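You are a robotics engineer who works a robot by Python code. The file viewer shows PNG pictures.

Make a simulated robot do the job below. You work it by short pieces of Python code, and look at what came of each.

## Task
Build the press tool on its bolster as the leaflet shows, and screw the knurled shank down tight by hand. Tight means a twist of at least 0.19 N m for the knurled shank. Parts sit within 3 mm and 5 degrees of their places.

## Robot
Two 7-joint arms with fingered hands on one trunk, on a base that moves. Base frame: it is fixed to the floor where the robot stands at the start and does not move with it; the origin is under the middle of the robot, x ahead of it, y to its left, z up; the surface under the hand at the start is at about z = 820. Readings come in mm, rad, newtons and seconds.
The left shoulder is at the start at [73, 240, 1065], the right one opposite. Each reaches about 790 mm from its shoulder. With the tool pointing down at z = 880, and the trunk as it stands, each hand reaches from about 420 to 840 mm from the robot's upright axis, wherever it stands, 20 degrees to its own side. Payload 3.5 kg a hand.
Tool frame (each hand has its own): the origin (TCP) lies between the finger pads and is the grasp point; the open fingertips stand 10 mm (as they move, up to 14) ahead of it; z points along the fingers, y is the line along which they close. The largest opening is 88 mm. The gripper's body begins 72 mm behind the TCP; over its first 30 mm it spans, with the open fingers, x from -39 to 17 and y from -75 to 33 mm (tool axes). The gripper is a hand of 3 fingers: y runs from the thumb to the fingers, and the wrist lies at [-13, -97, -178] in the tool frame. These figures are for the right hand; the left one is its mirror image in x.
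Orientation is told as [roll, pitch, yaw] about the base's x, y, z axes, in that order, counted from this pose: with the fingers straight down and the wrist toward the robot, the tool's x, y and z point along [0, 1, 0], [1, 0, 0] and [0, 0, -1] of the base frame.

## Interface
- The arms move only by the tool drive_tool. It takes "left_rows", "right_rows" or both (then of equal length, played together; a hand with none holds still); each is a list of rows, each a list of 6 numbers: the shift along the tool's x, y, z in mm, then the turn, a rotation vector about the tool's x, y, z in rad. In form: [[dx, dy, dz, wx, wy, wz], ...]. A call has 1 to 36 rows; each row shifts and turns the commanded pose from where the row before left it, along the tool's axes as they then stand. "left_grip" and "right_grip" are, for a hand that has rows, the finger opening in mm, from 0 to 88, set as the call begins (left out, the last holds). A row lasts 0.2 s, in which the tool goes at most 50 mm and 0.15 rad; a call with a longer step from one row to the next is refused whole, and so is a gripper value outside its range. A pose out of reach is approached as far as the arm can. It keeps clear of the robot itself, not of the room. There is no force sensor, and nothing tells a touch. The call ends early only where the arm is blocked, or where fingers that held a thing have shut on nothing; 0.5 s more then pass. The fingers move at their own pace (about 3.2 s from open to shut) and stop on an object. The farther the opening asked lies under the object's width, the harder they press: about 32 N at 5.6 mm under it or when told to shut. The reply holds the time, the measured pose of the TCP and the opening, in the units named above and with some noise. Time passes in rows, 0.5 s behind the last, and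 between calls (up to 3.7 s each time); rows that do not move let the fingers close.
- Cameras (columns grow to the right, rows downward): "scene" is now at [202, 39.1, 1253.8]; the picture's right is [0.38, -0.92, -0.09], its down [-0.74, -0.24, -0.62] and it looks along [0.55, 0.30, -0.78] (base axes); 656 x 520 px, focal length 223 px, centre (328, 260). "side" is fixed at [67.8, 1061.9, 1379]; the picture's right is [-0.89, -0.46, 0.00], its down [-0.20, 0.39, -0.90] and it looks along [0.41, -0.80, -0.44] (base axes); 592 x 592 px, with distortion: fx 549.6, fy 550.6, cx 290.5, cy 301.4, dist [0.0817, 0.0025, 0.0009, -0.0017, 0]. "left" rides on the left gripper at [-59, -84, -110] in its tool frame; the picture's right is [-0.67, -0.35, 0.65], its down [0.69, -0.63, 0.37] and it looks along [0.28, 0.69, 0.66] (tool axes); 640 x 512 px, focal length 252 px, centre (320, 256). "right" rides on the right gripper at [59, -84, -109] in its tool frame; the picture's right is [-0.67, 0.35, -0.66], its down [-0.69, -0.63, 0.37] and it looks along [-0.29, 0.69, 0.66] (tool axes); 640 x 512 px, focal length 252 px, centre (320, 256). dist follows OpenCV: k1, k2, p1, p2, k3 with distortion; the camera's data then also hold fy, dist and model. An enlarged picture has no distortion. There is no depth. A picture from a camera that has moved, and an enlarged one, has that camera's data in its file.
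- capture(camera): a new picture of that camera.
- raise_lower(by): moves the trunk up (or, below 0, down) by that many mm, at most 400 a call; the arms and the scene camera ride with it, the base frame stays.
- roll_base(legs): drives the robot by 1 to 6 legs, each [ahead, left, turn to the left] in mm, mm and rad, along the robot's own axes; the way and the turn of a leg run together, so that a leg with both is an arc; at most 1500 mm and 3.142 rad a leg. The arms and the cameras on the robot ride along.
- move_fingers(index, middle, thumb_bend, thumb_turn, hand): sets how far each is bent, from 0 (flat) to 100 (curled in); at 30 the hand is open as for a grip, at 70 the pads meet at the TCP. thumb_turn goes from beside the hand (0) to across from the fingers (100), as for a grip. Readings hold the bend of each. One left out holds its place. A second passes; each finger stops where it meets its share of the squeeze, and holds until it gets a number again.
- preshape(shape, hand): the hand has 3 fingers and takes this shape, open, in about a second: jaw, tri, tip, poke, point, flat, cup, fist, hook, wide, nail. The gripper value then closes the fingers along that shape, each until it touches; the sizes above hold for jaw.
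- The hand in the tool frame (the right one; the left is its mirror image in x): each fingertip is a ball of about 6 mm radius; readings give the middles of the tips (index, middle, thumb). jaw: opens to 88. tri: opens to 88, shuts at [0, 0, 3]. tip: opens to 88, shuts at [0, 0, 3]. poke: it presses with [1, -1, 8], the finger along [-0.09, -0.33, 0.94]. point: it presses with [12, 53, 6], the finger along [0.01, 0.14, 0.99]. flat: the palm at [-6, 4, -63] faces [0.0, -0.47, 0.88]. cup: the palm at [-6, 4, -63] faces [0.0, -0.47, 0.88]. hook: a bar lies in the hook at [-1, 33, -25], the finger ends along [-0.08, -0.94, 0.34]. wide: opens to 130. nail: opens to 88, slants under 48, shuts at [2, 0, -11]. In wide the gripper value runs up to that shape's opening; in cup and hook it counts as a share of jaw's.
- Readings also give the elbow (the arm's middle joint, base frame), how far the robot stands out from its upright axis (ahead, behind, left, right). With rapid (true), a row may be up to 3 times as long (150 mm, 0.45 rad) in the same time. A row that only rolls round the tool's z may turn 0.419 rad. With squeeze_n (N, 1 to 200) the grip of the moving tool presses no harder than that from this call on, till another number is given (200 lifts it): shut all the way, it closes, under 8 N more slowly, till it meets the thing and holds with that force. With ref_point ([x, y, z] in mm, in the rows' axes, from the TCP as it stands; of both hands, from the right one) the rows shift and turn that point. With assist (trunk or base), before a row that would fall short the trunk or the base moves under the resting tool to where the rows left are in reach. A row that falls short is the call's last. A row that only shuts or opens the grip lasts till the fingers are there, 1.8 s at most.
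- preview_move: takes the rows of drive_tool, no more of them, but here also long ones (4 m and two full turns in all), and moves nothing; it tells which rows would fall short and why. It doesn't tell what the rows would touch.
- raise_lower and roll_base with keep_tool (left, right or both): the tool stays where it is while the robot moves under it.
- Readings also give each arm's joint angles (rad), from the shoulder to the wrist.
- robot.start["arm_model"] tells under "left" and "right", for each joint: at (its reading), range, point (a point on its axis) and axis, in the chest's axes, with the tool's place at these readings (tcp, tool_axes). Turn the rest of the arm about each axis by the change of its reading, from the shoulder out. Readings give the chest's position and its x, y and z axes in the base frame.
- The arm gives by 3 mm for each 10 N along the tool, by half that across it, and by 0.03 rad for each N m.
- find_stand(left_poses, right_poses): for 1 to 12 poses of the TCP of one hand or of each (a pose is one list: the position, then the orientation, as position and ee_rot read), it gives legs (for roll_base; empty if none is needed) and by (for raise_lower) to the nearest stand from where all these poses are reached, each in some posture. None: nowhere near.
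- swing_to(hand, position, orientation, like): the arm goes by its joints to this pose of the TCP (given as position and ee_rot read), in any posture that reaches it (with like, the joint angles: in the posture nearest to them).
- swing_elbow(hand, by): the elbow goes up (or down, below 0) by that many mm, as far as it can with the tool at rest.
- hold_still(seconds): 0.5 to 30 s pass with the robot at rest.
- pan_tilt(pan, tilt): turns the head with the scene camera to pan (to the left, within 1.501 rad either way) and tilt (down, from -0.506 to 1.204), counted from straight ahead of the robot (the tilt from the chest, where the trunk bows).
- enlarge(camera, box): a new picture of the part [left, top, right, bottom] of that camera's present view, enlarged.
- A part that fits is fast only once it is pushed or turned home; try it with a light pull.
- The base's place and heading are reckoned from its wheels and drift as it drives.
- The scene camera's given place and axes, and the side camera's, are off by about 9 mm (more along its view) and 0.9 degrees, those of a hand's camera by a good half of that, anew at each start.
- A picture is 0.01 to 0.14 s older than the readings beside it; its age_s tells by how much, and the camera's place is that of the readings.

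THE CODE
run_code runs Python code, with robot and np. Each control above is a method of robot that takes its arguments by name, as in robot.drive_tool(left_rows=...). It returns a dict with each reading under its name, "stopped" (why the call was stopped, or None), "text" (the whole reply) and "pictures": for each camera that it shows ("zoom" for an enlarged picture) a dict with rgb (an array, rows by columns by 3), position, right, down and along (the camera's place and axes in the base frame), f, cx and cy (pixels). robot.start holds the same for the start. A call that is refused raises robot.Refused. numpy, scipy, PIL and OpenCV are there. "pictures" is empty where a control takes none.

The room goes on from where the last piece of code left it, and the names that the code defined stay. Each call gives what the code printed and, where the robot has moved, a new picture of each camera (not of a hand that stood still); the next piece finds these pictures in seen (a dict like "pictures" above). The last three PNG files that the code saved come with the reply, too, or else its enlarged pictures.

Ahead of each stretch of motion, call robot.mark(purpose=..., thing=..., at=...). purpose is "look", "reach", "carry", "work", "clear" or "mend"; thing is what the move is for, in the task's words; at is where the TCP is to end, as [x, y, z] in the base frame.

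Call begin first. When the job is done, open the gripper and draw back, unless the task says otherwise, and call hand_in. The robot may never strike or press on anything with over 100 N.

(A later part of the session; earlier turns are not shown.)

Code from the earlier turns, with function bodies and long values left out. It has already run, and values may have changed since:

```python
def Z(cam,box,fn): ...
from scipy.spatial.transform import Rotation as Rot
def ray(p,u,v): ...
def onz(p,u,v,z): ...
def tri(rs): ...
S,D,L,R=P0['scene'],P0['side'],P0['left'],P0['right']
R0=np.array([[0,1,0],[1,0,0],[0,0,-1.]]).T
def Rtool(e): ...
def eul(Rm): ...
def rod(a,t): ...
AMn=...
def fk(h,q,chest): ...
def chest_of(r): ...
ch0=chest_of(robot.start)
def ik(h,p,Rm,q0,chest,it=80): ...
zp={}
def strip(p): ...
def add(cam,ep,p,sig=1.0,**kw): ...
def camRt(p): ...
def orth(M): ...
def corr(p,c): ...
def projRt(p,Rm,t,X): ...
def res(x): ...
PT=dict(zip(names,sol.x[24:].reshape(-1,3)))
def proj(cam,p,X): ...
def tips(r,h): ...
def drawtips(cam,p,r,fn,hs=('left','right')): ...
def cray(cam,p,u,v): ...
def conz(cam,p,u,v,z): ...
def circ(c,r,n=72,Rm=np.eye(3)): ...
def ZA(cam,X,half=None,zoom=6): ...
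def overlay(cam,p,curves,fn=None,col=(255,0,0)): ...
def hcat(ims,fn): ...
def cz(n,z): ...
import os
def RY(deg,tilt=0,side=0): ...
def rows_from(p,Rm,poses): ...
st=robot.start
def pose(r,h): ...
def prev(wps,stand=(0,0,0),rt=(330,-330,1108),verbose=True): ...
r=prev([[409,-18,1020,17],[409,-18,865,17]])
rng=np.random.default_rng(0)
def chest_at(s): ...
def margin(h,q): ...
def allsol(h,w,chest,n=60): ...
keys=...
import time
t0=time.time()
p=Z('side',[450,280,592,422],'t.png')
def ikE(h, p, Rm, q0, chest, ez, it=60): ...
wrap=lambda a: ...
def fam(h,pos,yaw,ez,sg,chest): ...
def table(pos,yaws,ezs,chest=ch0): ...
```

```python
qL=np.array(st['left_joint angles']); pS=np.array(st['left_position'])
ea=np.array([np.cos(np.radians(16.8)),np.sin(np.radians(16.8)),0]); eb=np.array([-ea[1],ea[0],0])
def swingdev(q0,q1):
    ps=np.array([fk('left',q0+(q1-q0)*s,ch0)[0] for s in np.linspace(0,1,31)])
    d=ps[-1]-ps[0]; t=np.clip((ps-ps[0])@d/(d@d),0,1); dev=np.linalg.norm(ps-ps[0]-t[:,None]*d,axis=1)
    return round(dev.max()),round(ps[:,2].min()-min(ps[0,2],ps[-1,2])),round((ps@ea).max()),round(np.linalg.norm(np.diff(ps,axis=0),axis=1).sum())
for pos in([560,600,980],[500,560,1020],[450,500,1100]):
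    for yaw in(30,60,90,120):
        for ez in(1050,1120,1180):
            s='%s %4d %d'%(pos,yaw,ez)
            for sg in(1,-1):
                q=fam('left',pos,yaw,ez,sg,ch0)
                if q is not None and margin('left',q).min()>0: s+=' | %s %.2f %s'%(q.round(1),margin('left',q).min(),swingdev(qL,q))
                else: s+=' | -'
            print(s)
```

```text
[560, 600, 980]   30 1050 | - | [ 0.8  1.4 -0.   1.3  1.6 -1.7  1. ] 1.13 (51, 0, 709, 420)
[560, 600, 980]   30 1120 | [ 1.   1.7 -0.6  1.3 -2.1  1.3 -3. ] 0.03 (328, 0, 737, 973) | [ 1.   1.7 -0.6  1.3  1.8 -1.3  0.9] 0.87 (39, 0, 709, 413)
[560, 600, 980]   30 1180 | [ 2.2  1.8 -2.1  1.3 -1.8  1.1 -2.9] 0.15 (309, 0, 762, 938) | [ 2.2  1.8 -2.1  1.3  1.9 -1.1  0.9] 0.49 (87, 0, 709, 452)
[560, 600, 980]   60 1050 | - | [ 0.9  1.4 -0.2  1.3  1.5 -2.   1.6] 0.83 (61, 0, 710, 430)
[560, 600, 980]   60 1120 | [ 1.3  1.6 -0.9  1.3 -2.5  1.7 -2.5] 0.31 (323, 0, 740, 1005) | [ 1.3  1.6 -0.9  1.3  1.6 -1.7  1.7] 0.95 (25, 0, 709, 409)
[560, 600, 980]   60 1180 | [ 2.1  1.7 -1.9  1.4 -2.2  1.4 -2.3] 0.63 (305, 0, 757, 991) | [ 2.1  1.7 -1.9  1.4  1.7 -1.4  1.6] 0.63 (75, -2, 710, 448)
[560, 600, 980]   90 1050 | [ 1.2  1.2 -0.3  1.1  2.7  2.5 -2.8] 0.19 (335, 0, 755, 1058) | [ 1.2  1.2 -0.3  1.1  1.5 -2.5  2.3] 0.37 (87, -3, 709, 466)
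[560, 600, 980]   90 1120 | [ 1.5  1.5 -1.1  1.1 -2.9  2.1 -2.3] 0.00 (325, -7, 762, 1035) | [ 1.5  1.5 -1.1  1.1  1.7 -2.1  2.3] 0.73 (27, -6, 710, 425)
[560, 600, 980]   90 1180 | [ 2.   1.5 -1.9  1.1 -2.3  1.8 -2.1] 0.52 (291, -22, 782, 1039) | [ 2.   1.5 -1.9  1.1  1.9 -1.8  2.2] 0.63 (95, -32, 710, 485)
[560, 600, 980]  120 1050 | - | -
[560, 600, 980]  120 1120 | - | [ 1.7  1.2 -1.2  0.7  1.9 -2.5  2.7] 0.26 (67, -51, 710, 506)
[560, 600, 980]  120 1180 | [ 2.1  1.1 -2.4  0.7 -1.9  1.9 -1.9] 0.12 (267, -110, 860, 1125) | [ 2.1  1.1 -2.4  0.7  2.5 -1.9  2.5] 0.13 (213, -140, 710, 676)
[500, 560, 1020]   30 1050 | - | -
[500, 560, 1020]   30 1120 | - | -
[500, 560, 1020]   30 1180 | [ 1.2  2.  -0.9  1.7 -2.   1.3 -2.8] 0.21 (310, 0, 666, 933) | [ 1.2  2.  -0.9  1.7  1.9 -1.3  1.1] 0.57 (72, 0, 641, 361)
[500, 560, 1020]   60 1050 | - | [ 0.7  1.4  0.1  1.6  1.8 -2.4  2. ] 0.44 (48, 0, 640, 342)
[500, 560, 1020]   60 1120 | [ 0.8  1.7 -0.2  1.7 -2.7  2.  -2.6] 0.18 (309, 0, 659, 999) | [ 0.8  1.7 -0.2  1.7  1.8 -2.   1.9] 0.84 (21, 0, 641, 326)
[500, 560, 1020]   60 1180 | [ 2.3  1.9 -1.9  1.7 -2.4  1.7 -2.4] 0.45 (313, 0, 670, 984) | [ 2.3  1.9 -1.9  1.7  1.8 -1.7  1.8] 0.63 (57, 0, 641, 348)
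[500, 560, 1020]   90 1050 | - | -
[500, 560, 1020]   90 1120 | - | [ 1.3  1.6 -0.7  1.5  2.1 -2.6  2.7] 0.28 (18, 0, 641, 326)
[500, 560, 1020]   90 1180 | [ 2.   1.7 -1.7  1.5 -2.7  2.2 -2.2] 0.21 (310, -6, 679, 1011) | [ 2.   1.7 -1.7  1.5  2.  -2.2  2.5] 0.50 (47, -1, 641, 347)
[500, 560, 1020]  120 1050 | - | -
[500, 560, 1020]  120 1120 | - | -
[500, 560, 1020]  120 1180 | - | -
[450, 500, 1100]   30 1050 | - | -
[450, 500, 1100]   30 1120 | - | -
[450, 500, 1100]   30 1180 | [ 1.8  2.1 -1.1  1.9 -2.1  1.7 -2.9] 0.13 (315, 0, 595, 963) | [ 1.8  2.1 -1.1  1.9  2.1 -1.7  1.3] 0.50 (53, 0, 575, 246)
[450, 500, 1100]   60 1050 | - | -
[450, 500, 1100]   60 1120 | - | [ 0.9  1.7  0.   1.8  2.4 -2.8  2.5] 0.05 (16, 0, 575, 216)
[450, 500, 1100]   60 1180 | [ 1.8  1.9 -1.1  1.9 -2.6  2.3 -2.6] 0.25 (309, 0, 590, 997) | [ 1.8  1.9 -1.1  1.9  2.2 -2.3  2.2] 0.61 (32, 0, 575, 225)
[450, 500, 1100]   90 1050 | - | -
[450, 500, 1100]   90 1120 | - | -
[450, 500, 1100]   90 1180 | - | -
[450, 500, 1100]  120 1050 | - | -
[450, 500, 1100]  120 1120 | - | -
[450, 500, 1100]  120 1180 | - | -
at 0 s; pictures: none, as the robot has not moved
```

```python
def best(h,pos,Rm,q0,chest,it=25):
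    # climb the null space toward the largest joint margins (limits ignored in the IK itself)
    q=np.array(q0,float); m=AMn[h]['rng']; pos=np.array(pos,float); bq=None;bm=-9
    for k in range(it+25):
        pp,RR,pts,axs=fk(h,q,chest)
        e=np.r_[(pos-pp)/300,Rot.from_matrix(Rm@RR.T).as_rotvec()]
        J=np.vstack([np.cross(axs,pp-pts).T/300,axs.T])
        dq=J.T@np.linalg.solve(J@J.T+1e-4*np.eye(6),e)
        if np.linalg.norm(e)<0.02:
            mm=margin(h,q).min()
            if mm>bm and pts[3][2]>930: bm,bq=mm,(q.copy(),pts[3][2])
            n=np.linalg.svd(J)[2][-1]
            g=np.exp(-8*(q-m[:,0]))-np.exp(-8*(m[:,1]-q)); dq=dq+0.08*n*np.sign(n@g)
        dq*=min(1,0.4/max(1e-9,abs(dq).max())); q=q+dq
    return bm,bq
K={'die':([596,635,840],30,[1,1.3,-.5,1,1.5,-1.2,.7]),
'bLo':([409,-18,872],-163,[1.7,.56,-1.1,1.5,2.8,-2,-.8]),
'bHi':([409,-18,975],-163,[1.7,.56,-1.1,1.5,2.8,-2,-.8]),
'g15':([353,500,830],15,[.3,1.5,-.3,2.2,1.4,-1.2,1.1]),
'k157':([309,225,832],-157,[1.44,1.44,-1.4,2.23,2.63,-1.62,-1.3]),
'b17Lo':([409,-18,872],17,[2.3,.55,-1.7,2.1,2,-1.7,2.8]),
'b17Hi':([409,-18,975],17,[2.3,.55,-1.7,2.1,2,-1.7,2.8]),
'g165':([353,500,830],-165,[.93,1.68,-.98,1.57,2.83,-2.33,-1.89]),
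'k23':([309,225,832],23,[1.4,1.2,-1.2,2.3,1.5,-1.6,2])}
for a0 in(0,-60):
  for b0 in(-100,0,100,200,300):
    for hd in(15,0,-20,-40):
        s=np.r_[(a0*ea+b0*eb)[:2],hd]; ch=chest_at(s); t='%4d %4d %4d'%(a0,b0,hd)
        for k,(pos,y,q0) in K.items():
            bm,bq=best('left',pos,RY(y),q0,ch,10); t+=' %s %5.2f(%4d)'%(k,bm,bq[1] if bq else 0)
        print(t)
```

```text
0 -100   15 die -9.00(   0) bLo  0.05(1031) bHi -0.23(1111) g15  0.65(1121) k157  0.14(1120) b17Lo  0.18(1262) b17Hi  0.30(1290) g165  0.03(1094) k23 -0.24( 939)
   0 -100    0 die  0.34(1034) bLo  0.11(1043) bHi -0.18(1112) g15  0.56( 973) k157  0.23(1156) b17Lo -0.06(1295) b17Hi  0.08(1321) g165  0.10(1132) k23 -0.39(1255)
   0 -100  -20 die  0.42(1029) bLo  0.16(1076) bHi -0.19(1148) g15  0.43( 937) k157  0.11(1198) b17Lo -0.42(1289) b17Hi -0.21(1325) g165  0.22(1145) k23 -0.44(1263)
   0 -100  -40 die -9.00(   0) bLo  0.07(1138) bHi -0.23(1120) g15  0.33( 938) k157 -0.03(1286) b17Lo -0.84(1227) b17Hi -0.47(1221) g165 -0.92(1139) k23 -0.55(1251)
   0    0   15 die  0.65(1015) bLo  0.12(1008) bHi -0.19(1082) g15  0.38(1033) k157  0.17(1057) b17Lo  0.32(1242) b17Hi  0.44(1267) g165 -0.00(1105) k23 -0.16(1036)
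   0    0    0 die  1.01(1029) bLo  0.16(1001) bHi -0.11(1074) g15  0.28(1016) k157  0.24(1111) b17Lo  0.17(1296) b17Hi  0.32(1313) g165  0.08(1144) k23 -0.38(1078)
   0    0  -20 die  0.47(1152) bLo  0.21(1019) bHi -0.07(1102) g15  0.28( 962) k157  0.05(1150) b17Lo -0.10(1331) b17Hi  0.12(1342) g165  0.19(1160) k23 -0.56( 933)
   0    0  -40 die  0.08(1102) bLo  0.20(1046) bHi -0.13(1191) g15  0.27( 939) k157 -0.02(1249) b17Lo -0.49(1326) b17Hi -0.18(1336) g165  0.09(1203) k23 -0.51(1198)
   0  100   15 die  0.88(1042) bLo -9.00(   0) bHi -9.00(   0) g15  0.22( 930) k157  0.21(1006) b17Lo  0.32(1154) b17Hi  0.43(1216) g165 -0.02(1095) k23 -0.14(1196)
   0  100    0 die  1.23(1023) bLo  0.27( 999) bHi -0.04(1065) g15  0.11(1100) k157  0.28(1030) b17Lo  0.35(1246) b17Hi  0.40(1271) g165  0.06(1137) k23 -0.45(1216)
   0  100  -20 die  0.56(1164) bLo  0.26( 983) bHi -0.00(1052) g15  0.01(1009) k157  0.15(1013) b17Lo  0.16(1297) b17Hi  0.25(1326) g165  0.16(1154) k23 -0.98(1195)
   0  100  -40 die  0.25(1190) bLo  0.26(1002) bHi -0.03(1070) g15  0.12( 973) k157 -0.06(1152) b17Lo -0.09(1326) b17Hi  0.06(1343) g165  0.10(1226) k23 -2.15(1046)
   0  200   15 die  0.95(1043) bLo -9.00(   0) bHi -9.00(   0) g15  0.19( 933) k157  0.27( 968) b17Lo -0.13(1093) b17Hi -0.05(1149) g165 -0.03(1069) k23  0.05(1271)
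   0  200    0 die  1.15(1002) bLo -9.00(   0) bHi -9.00(   0) g15 -0.00( 939) k157  0.33( 976) b17Lo  0.29(1139) b17Hi  0.38(1200) g165  0.04(1104) k23 -0.17(1295)
   0  200  -20 die  0.93(1070) bLo  0.38( 989) bHi  0.09(1054) g15 -0.13(1075) k157  0.33( 988) b17Lo  0.32(1239) b17Hi  0.39(1279) g165  0.14(1154) k23 -0.59(1292)
   0  200  -40 die  0.29(1230) bLo  0.31( 967) bHi  0.05(1047) g15 -0.14(1039) k157  0.10(1081) b17Lo  0.12(1287) b17Hi  0.20(1318) g165  0.13(1209) k23 -1.09(1233)
   0  300   15 die  0.89(1007) bLo -9.00(   0) bHi -9.00(   0) g15  0.30( 948) k157  0.34( 989) b17Lo -9.00(   0) b17Hi -9.00(   0) g165 -0.01(1035) k23  0.26(1224)
   0  300    0 die  1.17( 999) bLo -9.00(   0) bHi -9.00(   0) g15  0.06( 936) k157  0.39( 952) b17Lo -9.00(   0) b17Hi -9.00(   0) g165  0.05(1056) k23  0.18(1267)
   0  300  -20 die  0.86( 992) bLo -9.00(   0) bHi -9.00(   0) g15 -0.17(1072) k157  0.43( 959) b17Lo  0.41(1127) b17Hi  0.48(1179) g165  0.10(1137) k23 -0.01(1289)
   0  300  -40 die  0.34(1209) bLo  0.43( 986) bHi  0.16(1048) g15 -0.27(1054) k157  0.30( 968) b17Lo  0.28(1227) b17Hi  0.35(1271) g165  0.18(1155) k23 -0.53(1300)
 -60 -100   15 die -9.00(   0) bLo -0.03(1036) bHi -0.36(1117) g15  0.83(1001) k157  0.05(1095) b17Lo  0.40(1177) b17Hi  0.45(1246) g165  0.01(1049) k23 -0.04( 935)
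 -60 -100    0 die -9.00(   0) bLo  0.03(1042) bHi -0.27(1118) g15  0.74( 987) k157  0.12(1145) b17Lo  0.18(1231) b17Hi  0.20(1280) g165  0.03(1078) k23 -0.19(1242)
 -60 -100  -20 die -9.00(   0) bLo  0.06(1078) bHi -0.25(1158) g15  0.52( 939) k157  0.21(1163) b17Lo -0.14(1237) b17Hi -0.11(1271) g165 -0.07(1143) k23 -0.32(1247)
 -60 -100  -40 die -9.00(   0) bLo  0.12(1144) bHi -0.27(1134) g15  0.42( 930) k157  0.02(1261) b17Lo -0.40(1134) b17Hi -0.35(1215) g165 -0.81(1116) k23 -0.20(1300)
 -60    0   15 die -9.00(   0) bLo  0.09(1035) bHi -0.41(1111) g15  0.58( 935) k157  0.08(1050) b17Lo  0.47(1183) b17Hi  0.57(1225) g165 -0.09(1072) k23  0.03( 958)
 -60    0    0 die  0.21(1041) bLo  0.08(1009) bHi -0.22(1087) g15  0.48(1037) k157  0.14(1083) b17Lo  0.29(1254) b17Hi  0.43(1277) g165 -0.01(1105) k23 -0.19( 941)
 -60    0  -20 die  0.63( 973) bLo  0.11(1027) bHi -0.17(1098) g15  0.43( 951) k157  0.22(1155) b17Lo  0.00(1284) b17Hi  0.19(1305) g165  0.08(1150) k23 -0.40(1238)
 -60    0  -40 die -9.00(   0) bLo  0.10(1048) bHi -0.20(1189) g15  0.32( 940) k157  0.08(1230) b17Lo -0.23(1255) b17Hi -0.11(1258) g165  0.11(1152) k23 -0.43(1263)
 -60  100   15 die -9.00(   0) bLo -9.00(   0) bHi -9.00(   0) g15  0.44( 936) k157  0.13(1006) b17Lo  0.35(1132) b17Hi  0.44(1194) g165 -0.11(1070) k23  0.15(1095)
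 -60  100    0 die  0.77(1058) bLo  0.28(1037) bHi -0.16(1103) g15  0.32(1134) k157  0.18(1025) b17Lo  0.44(1209) b17Hi  0.52(1244) g165 -0.03(1102) k23 -0.11(1143)
 -60  100  -20 die  1.05( 944) bLo  0.17( 989) bHi -0.10(1070) g15  0.20(1020) k157  0.21(1074) b17Lo  0.21(1271) b17Hi  0.34(1297) g165  0.07(1152) k23 -0.40(1127)
 -60  100  -40 die  0.13(1083) bLo  0.16(1005) bHi -0.12(1084) g15  0.26( 951) k157  0.16(1161) b17Lo -0.07(1281) b17Hi  0.14(1305) g165  0.10(1171) k23 -0.49(1132)
 -60  200   15 die -9.00(   0) bLo -9.00(   0) bHi -9.00(   0) g15  0.42( 933) k157  0.20( 984) b17Lo -9.00(   0) b17Hi -9.00(   0) g165 -0.12(1057) k23  0.21(1231)
 -60  200    0 die  0.91(1045) bLo -9.00(   0) bHi -9.00(   0) g15  0.21( 939) k157  0.24( 978) b17Lo  0.32(1106) b17Hi  0.39(1179) g165 -0.04(1080) k23 -0.04(1266)
 -60  200  -20 die  1.24( 962) bLo  0.36(1019) bHi  0.02(1083) g15  0.06(1052) k157  0.28(1014) b17Lo  0.39(1215) b17Hi  0.45(1252) g165  0.03(1152) k23 -0.38(1251)
 -60  200  -40 die  0.44(1191) bLo  0.22( 980) bHi -0.05(1057) g15  0.03(1032) k157  0.25(1155) b17Lo  0.14(1256) b17Hi  0.26(1291) g165  0.10(1159) k23 -0.67(1186)
 -60  300   15 die -9.00(   0) bLo -9.00(   0) bHi -9.00(   0) g15  0.52( 942) k157  0.24(1024) b17Lo -9.00(   0) b17Hi -9.00(   0) g165 -0.10(1035) k23  0.37(1185)
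 -60  300    0 die  0.90(1008) bLo -9.00(   0) bHi -9.00(   0) g15  0.27( 940) k157  0.33( 968) b17Lo -9.00(   0) b17Hi -9.00(   0) g165 -0.03(1049) k23  0.22(1247)
 -60  300  -20 die  1.18( 986) bLo -9.00(   0) bHi -9.00(   0) g15  0.03(1107) k157  0.33( 961) b17Lo  0.47(1097) b17Hi  0.52(1170) g165  0.01(1094) k23 -0.02(1288)
 -60  300  -40 die  0.48(1179) bLo  0.42(1013) bHi  0.09(1078) g15 -0.08(1035) k157  0.33( 994) b17Lo  0.32(1200) b17Hi  0.40(1246) g165  0.10(1138) k23 -0.44(1283)
at 0 s; pictures: none, as the robot has not moved
```

```python
for pos in([560,600,960],[520,570,1000],[450,500,1080]):
    for yaw in(-50,-35,-20,-5,10):
        for ez in(1080,1130,1180,1220):
            q=fam('left',pos,yaw,ez,1,ch0)
            if q is not None and margin('left',q).min()>0: print('%s %4d %d'%(pos,yaw,ez),' | %s %.2f %s'%(q.round(1),margin('left',q).min(),swingdev(qL,q)))
print('die');table([596,635,836],(-20,-10,0,10,20),(1000,1060,1100))
print('spr1');table([377,362,852],(-160,-130,-100,-70),(1100,1180))
print('spr2');table([629,387,852],(-80,-60,-40,-20),(1060,1120))
print('punch');table([543,523,910],(-70,-50,-30,-10),(1080,1140))
print('shank');table([450,595,840],(-90,-70,-50,-30,-10),(1080,1140))
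```

```text
| [-0.6  2.4  0.1  1.1 -0.4  0.7  2.5] 0.17 (218, 0, 797, 659)
[520, 570, 1000]  -50 1080  | [ 1.1  1.4 -0.2  0.8 -2.2  2.2  1.2] 0.64 (373, 0, 721, 924)
[520, 570, 1000]  -50 1130  | [ 1.4  1.6 -1.   0.8 -1.5  1.9  1.3] 0.76 (327, 0, 752, 826)
[520, 570, 1000]  -50 1180  | [ 2.1  1.6 -2.2  0.8 -0.9  1.7  1.2] 0.34 (265, 0, 807, 763)
[520, 570, 1000]  -35 1080  | [ 0.9  1.5 -0.1  1.  -1.9  1.9  1.7] 0.96 (345, 0, 707, 867)
[520, 570, 1000]  -35 1130  | [ 1.1  1.7 -0.8  1.  -1.4  1.6  1.7] 0.85 (318, 0, 731, 797)
[520, 570, 1000]  -35 1180  | [ 2.2  1.7 -2.1  1.  -1.   1.4  1.6] 0.42 (288, 0, 777, 748)
[520, 570, 1000]  -35 1220  | [-0.7  2.5 -0.2  0.9  0.1  1.5  1.2] 0.08 (210, 0, 799, 652)
[520, 570, 1000]  -20 1080  | [ 0.6  1.6  0.   1.2 -1.9  1.7  2.1] 0.89 (329, 0, 695, 847)
[520, 570, 1000]  -20 1130  | [ 0.8  1.8 -0.4  1.2 -1.5  1.4  2.1] 0.79 (310, 0, 715, 786)
[520, 570, 1000]  -20 1180  | [ 2.4  1.8 -2.3  1.2 -1.1  1.2  2.1] 0.27 (298, 0, 756, 750)
[520, 570, 1000]   -5 1080  | [ 0.5  1.6  0.2  1.3 -2.   1.6  2.5] 0.50 (318, 0, 686, 848)
[520, 570, 1000]   -5 1130  | [ 0.4  1.8 -0.1  1.3 -1.6  1.3  2.6] 0.45 (305, 0, 700, 797)
[520, 570, 1000]   -5 1220  | [-0.1  2.2 -0.1  1.3 -0.8  0.9  2.4] 0.38 (264, 0, 751, 680)
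[520, 570, 1000]   10 1080  | [ 0.4  1.6  0.2  1.5 -2.2  1.5  2.9] 0.14 (310, 0, 679, 865)
[520, 570, 1000]   10 1130  | [ 0.3  1.8  0.1  1.4 -1.8  1.3  3. ] 0.04 (302, 0, 688, 826)
[520, 570, 1000]   10 1180  | [ 0.2  2.  -0.   1.4 -1.5  1.   3. ] 0.02 (292, 0, 707, 777)
[520, 570, 1000]   10 1220  | [ 0.1  2.2 -0.1  1.4 -1.2  0.8  2.9] 0.08 (278, 0, 731, 724)
[450, 500, 1080]  -50 1130  | [ 0.5  1.8  0.2  1.3 -1.6  2.   1.6] 0.80 (316, 0, 610, 802)
[450, 500, 1080]  -50 1180  | [ 1.   2.  -0.6  1.4 -1.3  1.8  1.6] 0.59 (309, 0, 648, 751)
[450, 500, 1080]  -50 1220  | [ 0.4  2.1 -0.2  1.3 -0.9  1.6  1.5] 0.43 (299, 0, 680, 704)
[450, 500, 1080]  -35 1180  | [ 1.6  2.  -1.2  1.5 -1.3  1.6  2. ] 0.52 (307, 0, 637, 753)
[450, 500, 1080]  -35 1220  | [ 0.8  2.2 -0.6  1.5 -1.   1.4  1.9] 0.40 (296, 0, 665, 700)
[450, 500, 1080]  -20 1180  | [ 1.7  2.1 -1.2  1.6 -1.4  1.4  2.4] 0.46 (303, 0, 624, 764)
[450, 500, 1080]  -20 1220  | [ 1.   2.2 -0.7  1.6 -1.1  1.3  2.3] 0.36 (295, 0, 649, 712)
[450, 500, 1080]   -5 1180  | [ 1.7  2.1 -1.2  1.8 -1.6  1.4  2.7] 0.25 (299, 0, 611, 791)
[450, 500, 1080]   -5 1220  | [ 1.1  2.2 -0.8  1.7 -1.3  1.2  2.7] 0.28 (295, 0, 632, 743)
die
 elbow z 1000
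    -20 |                                                  |                                                 
    -10 |                                                  |                                                 
      0 |  0.90  1.18 -0.09  0.70 -2.21  1.33  2.21 m 0.65 |  0.90  1.18 -0.09  0.70  1.68 -1.33 -0.19 m 0.66
     10 |  0.82  1.23 -0.18  0.84 -2.21  1.23  2.56 m 0.44 |  0.82  1.23 -0.18  0.84  1.61 -1.23  0.10 m 0.81
     20 |  0.79  1.25 -0.22  0.94 -2.32  1.20  2.87 m 0.13 |  0.79  1.25 -0.22  0.94  1.48 -1.20  0.39 m 0.91
 elbow z 1060
    -20 |                                                  |                                                 
    -10 |  1.31  1.32 -1.44  0.45 -0.92  1.13  1.83 m 0.42 |  1.31  1.32 -1.44  0.46  2.83 -1.13 -0.70 m 0.04
      0 |  1.15  1.41 -1.10  0.71 -1.29  0.98  2.28 m 0.68 |  1.15  1.41 -1.10  0.71  2.37 -0.98 -0.35 m 0.49
     10 |  1.07  1.45 -0.98  0.86 -1.53  0.90  2.67 m 0.33 |  1.07  1.45 -0.99  0.86  2.08 -0.90  0.00 m 0.78
     20 |  1.03  1.46 -0.93  0.96 -1.78  0.89  3.03 m-0.03 |  1.03  1.46 -0.93  0.96  1.84 -0.89  0.36 m 0.92
 elbow z 1100
    -20 |                                                  |                                                 
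    -10 |                                                  |                                                 
      0 |  1.56  1.41 -2.01  0.71 -0.54  0.82  2.08 m 0.56 |  1.55  1.42 -2.00  0.72  3.02 -0.81 -0.63 m-0.16
     10 |  1.46  1.49 -1.73  0.87 -0.99  0.71  2.58 m 0.43 |  1.46  1.49 -1.73  0.87  2.51 -0.71 -0.20 m 0.35
     20 |  1.41  1.51 -1.61  0.97 -1.36  0.69  3.03 m-0.03 |  1.41  1.51 -1.61  0.97  2.13 -0.69  0.24 m 0.73
spr1
 elbow z 1100
   -160 |  1.25  1.56 -1.17  1.82 -1.76  2.16  0.14 m 0.69 |  1.25  1.56 -1.17  1.82  2.89 -2.16 -1.50 m-0.03
   -130 |  0.95  1.66 -0.89  1.83 -1.46  1.85  0.63 m 0.69 |  0.95  1.66 -0.89  1.83  2.85 -1.85 -1.34 m 0.01
   -100 |  0.27  1.72 -0.23  1.90 -1.26  1.49  1.15 m 0.62 |  0.27  1.73 -0.23  1.90  2.75 -1.49 -1.13 m 0.12
    -70 |                                                  |                                                 
 elbow z 1180
   -160 |  2.09  1.52 -2.24  1.81 -1.37  1.78  0.14 m 0.33 |  2.09  1.52 -2.24  1.82  2.88 -1.78 -1.90 m-0.01
   -130 |  2.16  1.64 -2.35  1.82 -1.12  1.55  0.53 m 0.21 |  2.16  1.64 -2.35  1.82  2.93 -1.55 -1.70 m-0.07
   -100 |  2.49  1.80 -2.72  1.90 -0.96  1.23  0.98 m-0.15 |  2.50  1.80 -2.72  1.91  2.86 -1.23 -1.48 m-0.15
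    -70 |  0.89  2.04 -1.10  2.11 -0.82  0.84  1.53 m 0.41 |  0.90  2.04 -1.11  2.11  2.76 -0.84 -1.18 m 0.10
spr2
 elbow z 1060
    -80 |  1.48  1.05 -1.26  0.58 -1.39  1.79  0.97 m 0.54 |  1.48  1.05 -1.26  0.58  2.86 -1.78 -1.06 m 0.00
    -60 |  1.34  1.24 -1.11  0.98 -1.35  1.38  1.59 m 0.95 |  1.34  1.24 -1.11  0.98  2.57 -1.37 -0.77 m 0.29
    -40 |  1.23  1.34 -1.01  1.25 -1.49  1.09  2.19 m 0.81 |  1.23  1.34 -1.01  1.25  2.24 -1.09 -0.36 m 0.62
    -20 |  1.16  1.38 -0.95  1.44 -1.82  0.97  2.85 m 0.15 |  1.16  1.38 -0.95  1.44  1.84 -0.97  0.22 m 1.02
 elbow z 1120
    -80 |                                                  |                                                 
    -60 |  1.74  1.25 -1.92  0.98 -0.70  1.17  1.42 m 0.65 |  1.73  1.25 -1.92  0.98  3.08 -1.17 -1.08 m-0.22
    -40 |  1.65  1.39 -1.71  1.25 -0.97  0.84  2.08 m 0.85 |  1.65  1.39 -1.71  1.25  2.61 -0.84 -0.62 m 0.25
    -20 |  1.60  1.45 -1.61  1.45 -1.46  0.69  2.87 m 0.13 |  1.60  1.45 -1.61  1.45  2.04 -0.69  0.09 m 0.83
punch
 elbow z 1080
    -70 |  1.26  1.40 -0.92  0.73 -1.58  1.97  0.93 m 0.70 |  1.26  1.40 -0.92  0.74  2.86 -1.97 -0.92 m 0.00
    -50 |  0.99  1.54 -0.69  1.05 -1.43  1.58  1.52 m 1.02 |  0.99  1.54 -0.68  1.05  2.65 -1.58 -0.69 m 0.22
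    -30 |  0.70  1.60 -0.41  1.29 -1.48  1.28  2.08 m 0.92 |  0.70  1.60 -0.41  1.29  2.37 -1.28 -0.35 m 0.49
    -10 |  0.50  1.63 -0.21  1.48 -1.73  1.13  2.67 m 0.33 |  0.50  1.63 -0.21  1.48  2.03 -1.13  0.14 m 0.83
 elbow z 1140
    -70 |  1.82  1.41 -2.15  0.74 -0.75  1.75  0.79 m 0.42 |  1.82  1.42 -2.14  0.74 -2.82 -1.75 -1.27 m 0.05
    -50 |  1.66  1.63 -1.73  1.07 -0.90  1.36  1.40 m 0.83 |  1.65  1.63 -1.73  1.07  3.01 -1.36 -0.97 m-0.15
    -30 |  1.44  1.75 -1.45  1.32 -1.05  1.04  1.99 m 0.81 |  1.44  1.75 -1.45  1.32  2.66 -1.04 -0.59 m 0.21
    -10 |  1.16  1.82 -1.12  1.51 -1.37  0.86  2.66 m 0.34 |  1.16  1.82 -1.11  1.51  2.23 -0.86 -0.03 m 0.64
shank
 elbow z 1080
    -90 |  1.57  1.28 -2.72  0.41 -0.46  2.23 -0.15 m-0.16 |  1.55  1.31 -2.56  0.42 -2.15 -2.21 -1.68 m 0.00
    -70 |  1.02  1.59 -1.16  0.79 -1.14  1.82  0.68 m 0.76 |  1.01  1.59 -1.15  0.80  3.14 -1.82 -1.32 m-0.28
    -50 |  0.47  1.66 -0.53  1.05 -1.09  1.46  1.21 m 0.90 |  0.47  1.66 -0.53  1.05  2.90 -1.46 -1.09 m-0.03
    -30 | -0.04  1.65  0.02  1.27 -1.15  1.13  1.75 m 0.91 | -0.04  1.65  0.02  1.27  2.61 -1.13 -0.77 m 0.25
    -10 |                                                  |                                                 
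 elbow z 1140
    -90 |                                                  |                                                 
    -70 |                                                  |                                                 
    -50 |  1.70  1.73 -2.20  1.07 -0.52  1.32  0.97 m 0.36 |  1.70  1.73 -2.20  1.07 -2.92 -1.32 -1.43 m-0.06
    -30 |  0.86  1.89 -1.23  1.32 -0.60  0.95  1.52 m 0.68 |  0.86  1.89 -1.23  1.32  3.05 -0.95 -1.12 m-0.19
    -10 |  2.37  2.03 -2.64  1.49 -0.98  0.66  2.19 m-0.07 |  2.36  2.03 -2.63  1.49  2.51 -0.66 -0.61 m-0.07
at 0 s; pictures: none, as the robot has not moved
```

```python
from scipy.optimize import minimize
qE=fam('left',[575,625,950],0,1110,1,ch0); print(qE, swingdev(qL,qE))
def path(q0,q1,n=16): return [fk('left',q0+(q1-q0)*s,ch0) for s in np.linspace(0,1,n)]
def devs(q0,q1):
    F=path(q0,q1); ps=np.array([f[0] for f in F]); d=ps[-1]-ps[0]; t=np.clip((ps-ps[0])@d/(d@d),0,1)
    return np.linalg.norm(ps-ps[0]-t[:,None]*d,axis=1).max(),ps[:,2].min()-min(ps[0,2],ps[-1,2]),(ps@ea).max(),np.linalg.norm(np.diff(ps,axis=0),axis=1).sum()
def cost(qm):
    a,b=devs(qL,qm),devs(qm,qE); c=a[3]+b[3]
    for d in(a,b): c+=10*max(0,d[0]-150)+10*max(0,-d[1]-15)+10*max(0,d[2]-745)
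    c+=3000*max(0,0.45-abs(qm[5]))+3000*max(0,0.35-margin('left',qm).min())
    return c+150*(np.linalg.norm(qm-qL)+np.linalg.norm(qm-qE))
for s in(0.5,0.85):
    o=minimize(cost,qL+(qE-qL)*s,method='Nelder-Mead',options=dict(maxfev=900,adaptive=True)); qm=o.x
    print(s,round(o.fun),qm,np.round(devs(qL,qm)),np.round(devs(qm,qE)))
    if s==0.5: qM1=qm
    else: qM2=qm
    for f in path(qL,qm,6)+path(qm,qE,6)[1:]: print('   tcp',f[0].round(),'z',f[1][:,2].round(2),'wr',f[2][5].round(),'el',f[2][3].round(),'cam',(f[0]+f[1]@[-59,-84,-110]).round())
print(robot.preview_move(right_rows=rows_from(*pose(st,'right'),[((430,-370,1090),RY(55))]))['text'])
```

```text
[ 1.206  1.608 -0.93   0.942 -1.548  1.207  2.413] (307, 0, 789, 833)
0.5 1652 [-0.628  1.755  0.738  1.84   0.552 -0.451  2.025] [ 63.   0. 697. 388.] [ 47.  -1. 745. 207.]
   tcp [ 320.  370. 1207.] z [ 0.  0. -1.] wr [ 218.  381. 1388.] el [ 100.  523. 1168.] cam [ 235.  311. 1317.]
   tcp [ 400.  391. 1180.] z [ 0.13 -0.21 -0.97] wr [ 279.  399. 1350.] el [ 102.  525. 1162.] cam [ 330.  328. 1298.]
   tcp [ 477.  436. 1152.] z [ 0.37 -0.24 -0.9 ] wr [ 328.  421. 1297.] el [ 102.  528. 1155.] cam [ 406.  365. 1264.]
   tcp [ 534.  485. 1122.] z [ 0.57 -0.16 -0.8 ] wr [ 362.  446. 1233.] el [ 101.  530. 1147.] cam [ 452.  402. 1217.]
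   tcp [ 567.  513. 1083.] z [ 0.69 -0.12 -0.71] wr [ 378.  473. 1162.] el [  98.  532. 1139.] cam [ 468.  426. 1157.]
   tcp [ 571.  509. 1018.] z [ 0.68 -0.19 -0.71] wr [ 375.  500. 1088.] el [  93.  535. 1130.] cam [ 454.  437. 1080.]
   tcp [ 594.  529. 1046.] z [ 0.75 -0.23 -0.62] wr [ 390.  545. 1086.] el [ 104.  538. 1111.] cam [ 460.  471. 1083.]
   tcp [ 607.  537. 1036.] z [ 0.7  -0.28 -0.66] wr [ 409.  581. 1083.] el [ 125.  538. 1096.] cam [ 466.  497. 1070.]
   tcp [ 612.  548. 1000.] z [ 0.54 -0.26 -0.8 ] wr [ 431.  607. 1085.] el [ 153.  534. 1089.] cam [ 474.  520. 1053.]
   tcp [603. 576. 962.] z [ 0.3  -0.15 -0.94] wr [ 455.  624. 1100.] el [ 185.  526. 1093.] cam [ 483.  543. 1046.]
   tcp [575. 625. 950.] z [-0.  0. -1.] wr [ 473.  636. 1131.] el [ 214.  515. 1110.] cam [ 491.  566. 1060.]
0.85 1678 [ 0.463  2.061 -0.681  1.521  0.218  0.45   2.429] [150.   0. 745. 518.] [  8.   0. 731. 110.]
   tcp [ 320.  370. 1207.] z [ 0.  0. -1.] wr [ 218.  381. 1388.] el [ 100.  523. 1168.] cam [ 235.  311. 1317.]
   tcp [ 437.  371. 1186.] z [ 0.19 -0.36 -0.91] wr [ 309.  397. 1347.] el [ 118.  520. 1172.] cam [ 369.  323. 1311.]
   tcp [ 549.  423. 1169.] z [ 0.55 -0.4  -0.74] wr [ 378.  424. 1288.] el [ 130.  516. 1176.] cam [ 465.  372. 1283.]
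   tcp [ 613.  484. 1154.] z [ 0.77 -0.34 -0.55] wr [ 416.  468. 1219.] el [ 135.  514. 1181.] cam [ 505.  425. 1241.]
   tcp [ 620.  516. 1108.] z [ 0.75 -0.42 -0.5 ] wr [ 418.  529. 1154.] el [ 133.  513. 1185.] cam [ 496.  470. 1179.]
   tcp [ 557.  538. 1008.] z [ 0.48 -0.58 -0.66] wr [ 381.  600. 1099.] el [ 123.  512. 1190.] cam [ 446.  522. 1107.]
   tcp [ 560.  545. 1006.] z [ 0.41 -0.54 -0.74] wr [ 392.  618. 1105.] el [ 129.  521. 1167.] cam [ 444.  531. 1101.]
   tcp [563. 558. 993.] z [ 0.33 -0.45 -0.83] wr [ 407.  631. 1110.] el [ 142.  526. 1146.] cam [ 449.  541. 1089.]
   tcp [567. 576. 975.] z [ 0.23 -0.32 -0.92] wr [ 426.  639. 1114.] el [ 162.  527. 1129.] cam [ 458.  551. 1076.]
   tcp [571. 599. 958.] z [ 0.12 -0.17 -0.98] wr [ 448.  641. 1121.] el [ 186.  523. 1116.] cam [ 473.  560. 1065.]
   tcp [575. 625. 950.] z [-0.  0. -1.] wr [ 473.  636. 1131.] el [ 214.  515. 1110.] cam [ 491.  566. 1060.]
right hand would fall short: row 1 (row 1: joint 7 at its end (1 is at the shoulder); short by 165.0 mm and 0.419 rad; another posture of the arm reaches the last pose; with assist the robot looks for a place from which the rows are in reach)
right fingertips at the last pose, as now bent (base frame): [[453.0, -328.0, 1089.0], [465.0, -335.0, 1088.0], [400.0, -412.0, 1090.0]]
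at 0 s; pictures: scene, side
```

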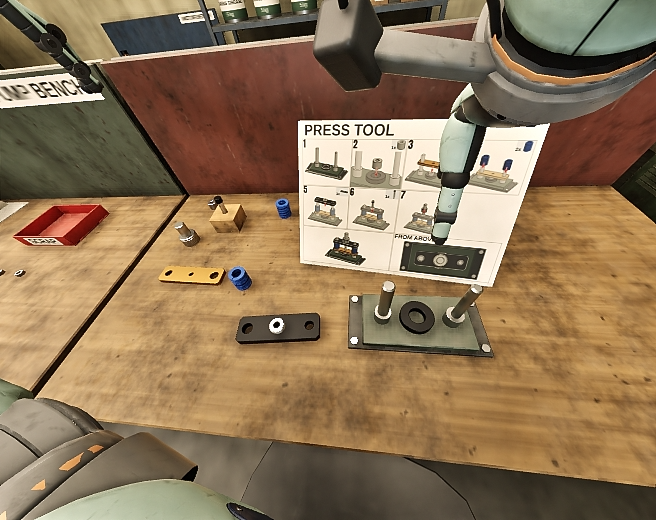

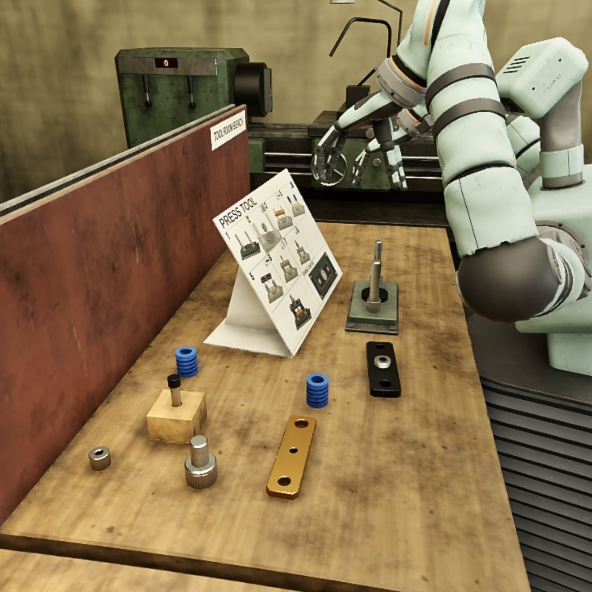

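```python
for cam,p,uvs in(('side',zp['d1'],[(1,356),(286,2),(143,180)]),('scene',zp['s1'],[(175,54),(400,48),(640,43)]),('left',zp['l1'],[(335,1),(77,403)])):
    print(cam,[(round(conz(cam,p,*uv,821.5)@ea,1),round(conz(cam,p,*uv,821.5)@eb)) for uv in uvs])
print('die',PT['die']@ea,PT['die']@eb)
qE=fam('left',[545,605,965],0,1115,1,ch0); print(qE)
def cost(qm):
    a,b=devs(qL,qm),devs(qm,qE); c=a[3]+b[3]
    for d in(a,b): c+=10*max(0,d[0]-120)+10*max(0,-d[1]-10)+10*max(0,d[2]-712)
    c+=3000*max(0,0.55-abs(qm[5]))+3000*max(0,0.35-margin('left',qm).min())
    return c+150*(np.linalg.norm(qm-qL)+np.linalg.norm(qm-qE))
o=minimize(cost,qM1,method='Nelder-Mead',options=dict(maxfev=1200,adaptive=True)); qM=o.x
print(round(o.fun),qM,np.round(devs(qL,qM)),np.round(devs(qM,qE)))
for f in path(qL,qM,6)+path(qM,qE,6)[1:]: print('   tcp',f[0].round(),'z',f[1][:,2].round(2),'wr',f[2][5].round(),'el',f[2][3].round(),'cam',(f[0]+f[1]@[-59,-84,-110]).round())
Rc=np.array([[-0.67,0.35,-0.66],[-0.69,-0.63,0.37],[-0.29,0.69,0.66]]).T
for pos,y,sd in(((400,-330,1100),15,0),((400,-330,1100),15,20),((380,-330,1090),20,25),((380,-330,1090),10,30),((380,-330,1090),0,35),((400,-330,1100),30,20)):
    Rm=RY(y,0,sd); c=np.array(pos)+Rm@[59,-84,-109]
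    uv=[(lambda Y:(Y[:2]/Y[2]*252+[320,256]).round())((X-c)@(Rm@Rc)) for X in(PT['pL'],PT['pR'],PT['ring'])]
    print(pos,y,sd,uv,robot.preview_move(right_rows=rows_from(*pose(st,'right'),[(pos,Rm)]))['text'].split('\n')[0][:150])
```

```text
side [(np.float64(823.9), 402), (np.float64(824.0), 88), (np.float64(823.8), 268)]
scene [(np.float64(820.7), 557), (np.float64(822.6), 367), (np.float64(822.8), 174)]
left [(np.float64(825.2), 158), (np.float64(821.8), 453)]
die 754.7704217871506 435.8613819928213
[ 0.84   1.716 -0.531  1.185 -1.621  1.219  2.556]
1607 [-0.567  1.662  0.913  2.003  0.744 -0.55   2.038] [ 37.   0. 662. 299.] [ 51.   0. 712. 299.]
   tcp [ 320.  370. 1207.] z [ 0.  0. -1.] wr [ 218.  381. 1388.] el [ 100.  523. 1168.] cam [ 235.  311. 1317.]
   tcp [ 387.  383. 1185.] z [ 0.14 -0.21 -0.97] wr [ 264.  395. 1352.] el [  97.  527. 1159.] cam [ 313.  323. 1301.]
   tcp [ 455.  413. 1167.] z [ 0.37 -0.28 -0.88] wr [ 302.  412. 1307.] el [  94.  530. 1148.] cam [ 376.  350. 1278.]
   tcp [ 509.  446. 1151.] z [ 0.59 -0.26 -0.76] wr [ 330.  429. 1255.] el [  89.  533. 1137.] cam [ 416.  377. 1247.]
   tcp [ 543.  462. 1132.] z [ 0.73 -0.26 -0.63] wr [ 346.  447. 1198.] el [  83.  536. 1126.] cam [ 432.  393. 1206.]
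   tcp [ 555.  450. 1095.] z [ 0.76 -0.35 -0.55] wr [ 351.  462. 1137.] el [  75.  538. 1116.] cam [ 427.  396. 1152.]
   tcp [ 582.  454. 1124.] z [ 0.79 -0.41 -0.45] wr [ 378.  496. 1129.] el [  95.  539. 1104.] cam [ 438.  417. 1149.]
   tcp [ 596.  451. 1111.] z [ 0.72 -0.46 -0.52] wr [ 402.  527. 1124.] el [ 117.  539. 1098.] cam [ 447.  436. 1129.]
   tcp [ 600.  466. 1062.] z [ 0.57 -0.4  -0.72] wr [ 423.  557. 1124.] el [ 138.  536. 1099.] cam [ 455.  463. 1103.]
   tcp [ 586.  519. 1003.] z [ 0.32 -0.22 -0.92] wr [ 437.  586. 1132.] el [ 156.  532. 1105.] cam [ 460.  500. 1082.]
   tcp [545. 605. 965.] z [-0. -0. -1.] wr [ 443.  616. 1146.] el [ 172.  527. 1115.] cam [ 461.  546. 1075.]
(400, -330, 1100) 15 0 [array([-75., -33.]), array([ 80., 103.]), array([ 24., 126.])] right hand would fall short: row 1 (row 1: joint 7 at its end (1 is at the shoulder); short by 33.0 mm and 0.035 rad; another posture of the arm reach
(400, -330, 1100) 15 20 [array([ 30., 140.]), array([128., 196.]), array([100., 226.])] right hand would fall short: row 1 (row 1: joint 7 at its end (1 is at the shoulder); short by 39.0 mm and 0.052 rad; another posture of the arm reach
(380, -330, 1090) 20 25 [array([ 98., 153.]), array([173., 198.]), array([149., 229.])] right hand would fall short: row 1 (row 1: joint 7 at its end (1 is at the shoulder); short by 60.0 mm and 0.105 rad; another posture of the arm reach
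(380, -330, 1090) 10 30 [array([ 55., 191.]), array([146., 223.]), array([126., 259.])] right hand would fall short: row 1 (row 1: joint 7 at its end (1 is at the shoulder); short by 21.0 mm and 0.035 rad; another posture of the arm reach
(380, -330, 1090) 0 35 [array([ 14., 240.]), array([122., 256.]), array([106., 297.])] every row is in reach
(400, -330, 1100) 30 20 [array([126., 134.]), array([186., 188.]), array([161., 212.])] right hand would fall short: row 1 (row 1: joint 7 at its end (1 is at the shoulder); short by 87.0 mm and 0.157 rad; another posture of the arm reach
at 0 s; pictures: scene, side
```

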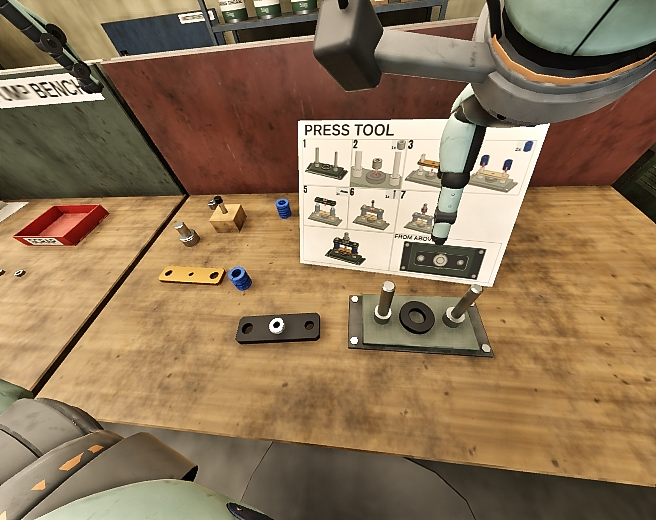

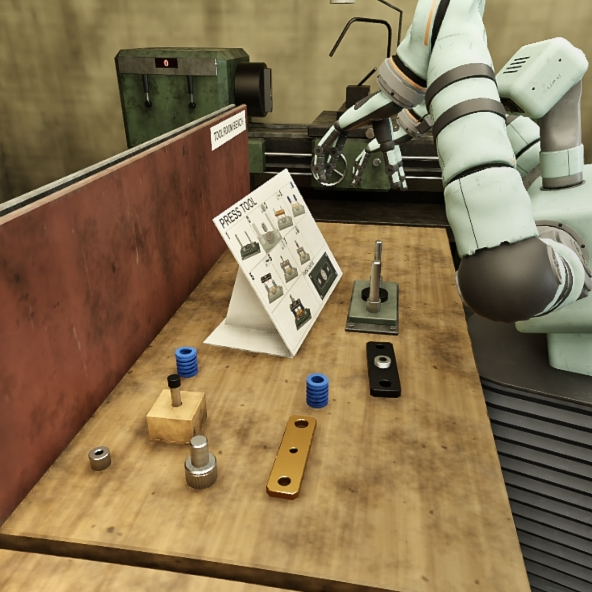

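```python
# close views of the bolster from the right hand while it still stands over it
keep0={n:ZA('right',PT[n],zoom=6) for n in('pL','ring','bFL','bNL','bNR','spr2')}
keep0s={n:ZA('scene',PT[n],zoom=6) for n in('pL','pR','ring')}
qM=0.5*(qM+qM1); print(np.round(devs(qL,qM)),np.round(devs(qM,qE)))
def show(r,h='left'):
    print('t',r['time_s'],'stop',r['stopped'],'pos',r[h+'_position'],'rot',np.degrees(r[h+'_ee_rot']).round(2),'gap',r[h+'_finger_gap'],'tips',r[h+'_fingertips'],'\n   q',r[h+'_joint angles'],'elbow',r[h+'_elbow'],'chest',r.get('chest position'),'base',r.get('robot x, y, heading'))
pM,RM,_,_=fk('left',qM,ch0)
robot.mark(purpose='reach',thing='die button',at=[596,635,843])
r=robot.swing_to(hand='left',position=pM.tolist(),orientation=eul(RM).tolist(),like=qM.tolist()); show(r); print(qM)
r1=r
keep1={n:ZA('left',PT[n],zoom=4) for n in('spr2','punch')}; keep1['full']=robot.capture(camera='left')['pictures']['left']
if r['stopped'] is None and abs(np.array(r['left_joint angles'])-qM).max()<0.5:
    r=robot.swing_to(hand='left',position=[545,605,965],orientation=[0,0,0],like=qE.tolist()); show(r)
print(r['text'])
```

```text
[ 50.   0. 682. 343.] [ 44.   0. 713. 255.]
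t 3.2 stop None pos [567.7, 478.7, 1057.4] rot [-42.17 -31.34  40.11] gap 87.8 tips [[-5.1, 48.9, 1.8], [10.1, 49.8, 3.1], [0.0, -50.2, 1.0]] 
   q [-0.576, 1.714, 0.817, 1.913, 0.668, -0.508, 2.012] elbow [83.8, 536.8, 1127.6] chest [44.3, 1.7, 1071.3] base [-1.2, -4.0, -0.004]
[-0.597  1.708  0.825  1.922  0.648 -0.501  2.032]
t 5.8 stop None pos [545.0, 604.7, 965.4] rot [-0.11  0.    0.11] gap 87.8 tips [[-5.1, 48.9, 1.8], [10.1, 49.8, 3.1], [0.0, -50.2, 1.0]] 
   q [0.84, 1.71, -0.52, 1.182, -1.635, 1.225, 2.557] elbow [176.4, 526.2, 1112.9] chest [45.6, 2.0, 1070.9] base [-1.2, -4.0, -0.004]
time_s: 5.8
left_position: [545.0, 604.7, 965.4]
left_ee_rot: [-0.002, 0.0, 0.002]
left_finger_gap: 87.8
left_shape: jaw
left_bend: [30.0, 30.0, 30.0, 97.0]
left_fingertips: [[-5.1, 48.9, 1.8], [10.1, 49.8, 3.1], [0.0, -50.2, 1.0]]
left_joint angles: [0.84, 1.71, -0.52, 1.182, -1.635, 1.225, 2.557]
left_elbow: [176.4, 526.2, 1112.9]
right_position: [405.1, 11.8, 1108.5]
right_ee_rot: [-0.003, 0.002, 0.0]
right_finger_gap: 87.7
right_shape: jaw
right_bend: [30.0, 30.0, 30.0, 97.0]
right_fingertips: [[5.1, 49.5, 1.5], [-9.2, 50.1, 3.0], [0.1, -50.0, 0.4]]
right_joint angles: [2.45, 0.834, -1.326, 2.014, -2.115, 1.955, -2.058]
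right_elbow: [319.1, -290.4, 1291.3]
trunk travel left (down, up): [-153.0, 302.0]
robot x, y, heading: [-1.2, -4.0, -0.004]
stands out: [609.0, 233.0, 676.0, 342.0]
chest position: [45.6, 2.0, 1070.9]
chest axes: [[0.9706, -0.0005, -0.2407], [0.0, 1.0, -0.0019], [0.2407, 0.0018, 0.9706]]
head pan, tilt: [0.398, 0.67]
at 6 s; pictures: scene, left, side, 095_zoom.png, 098_zoom.png, 100_zoom.png
```

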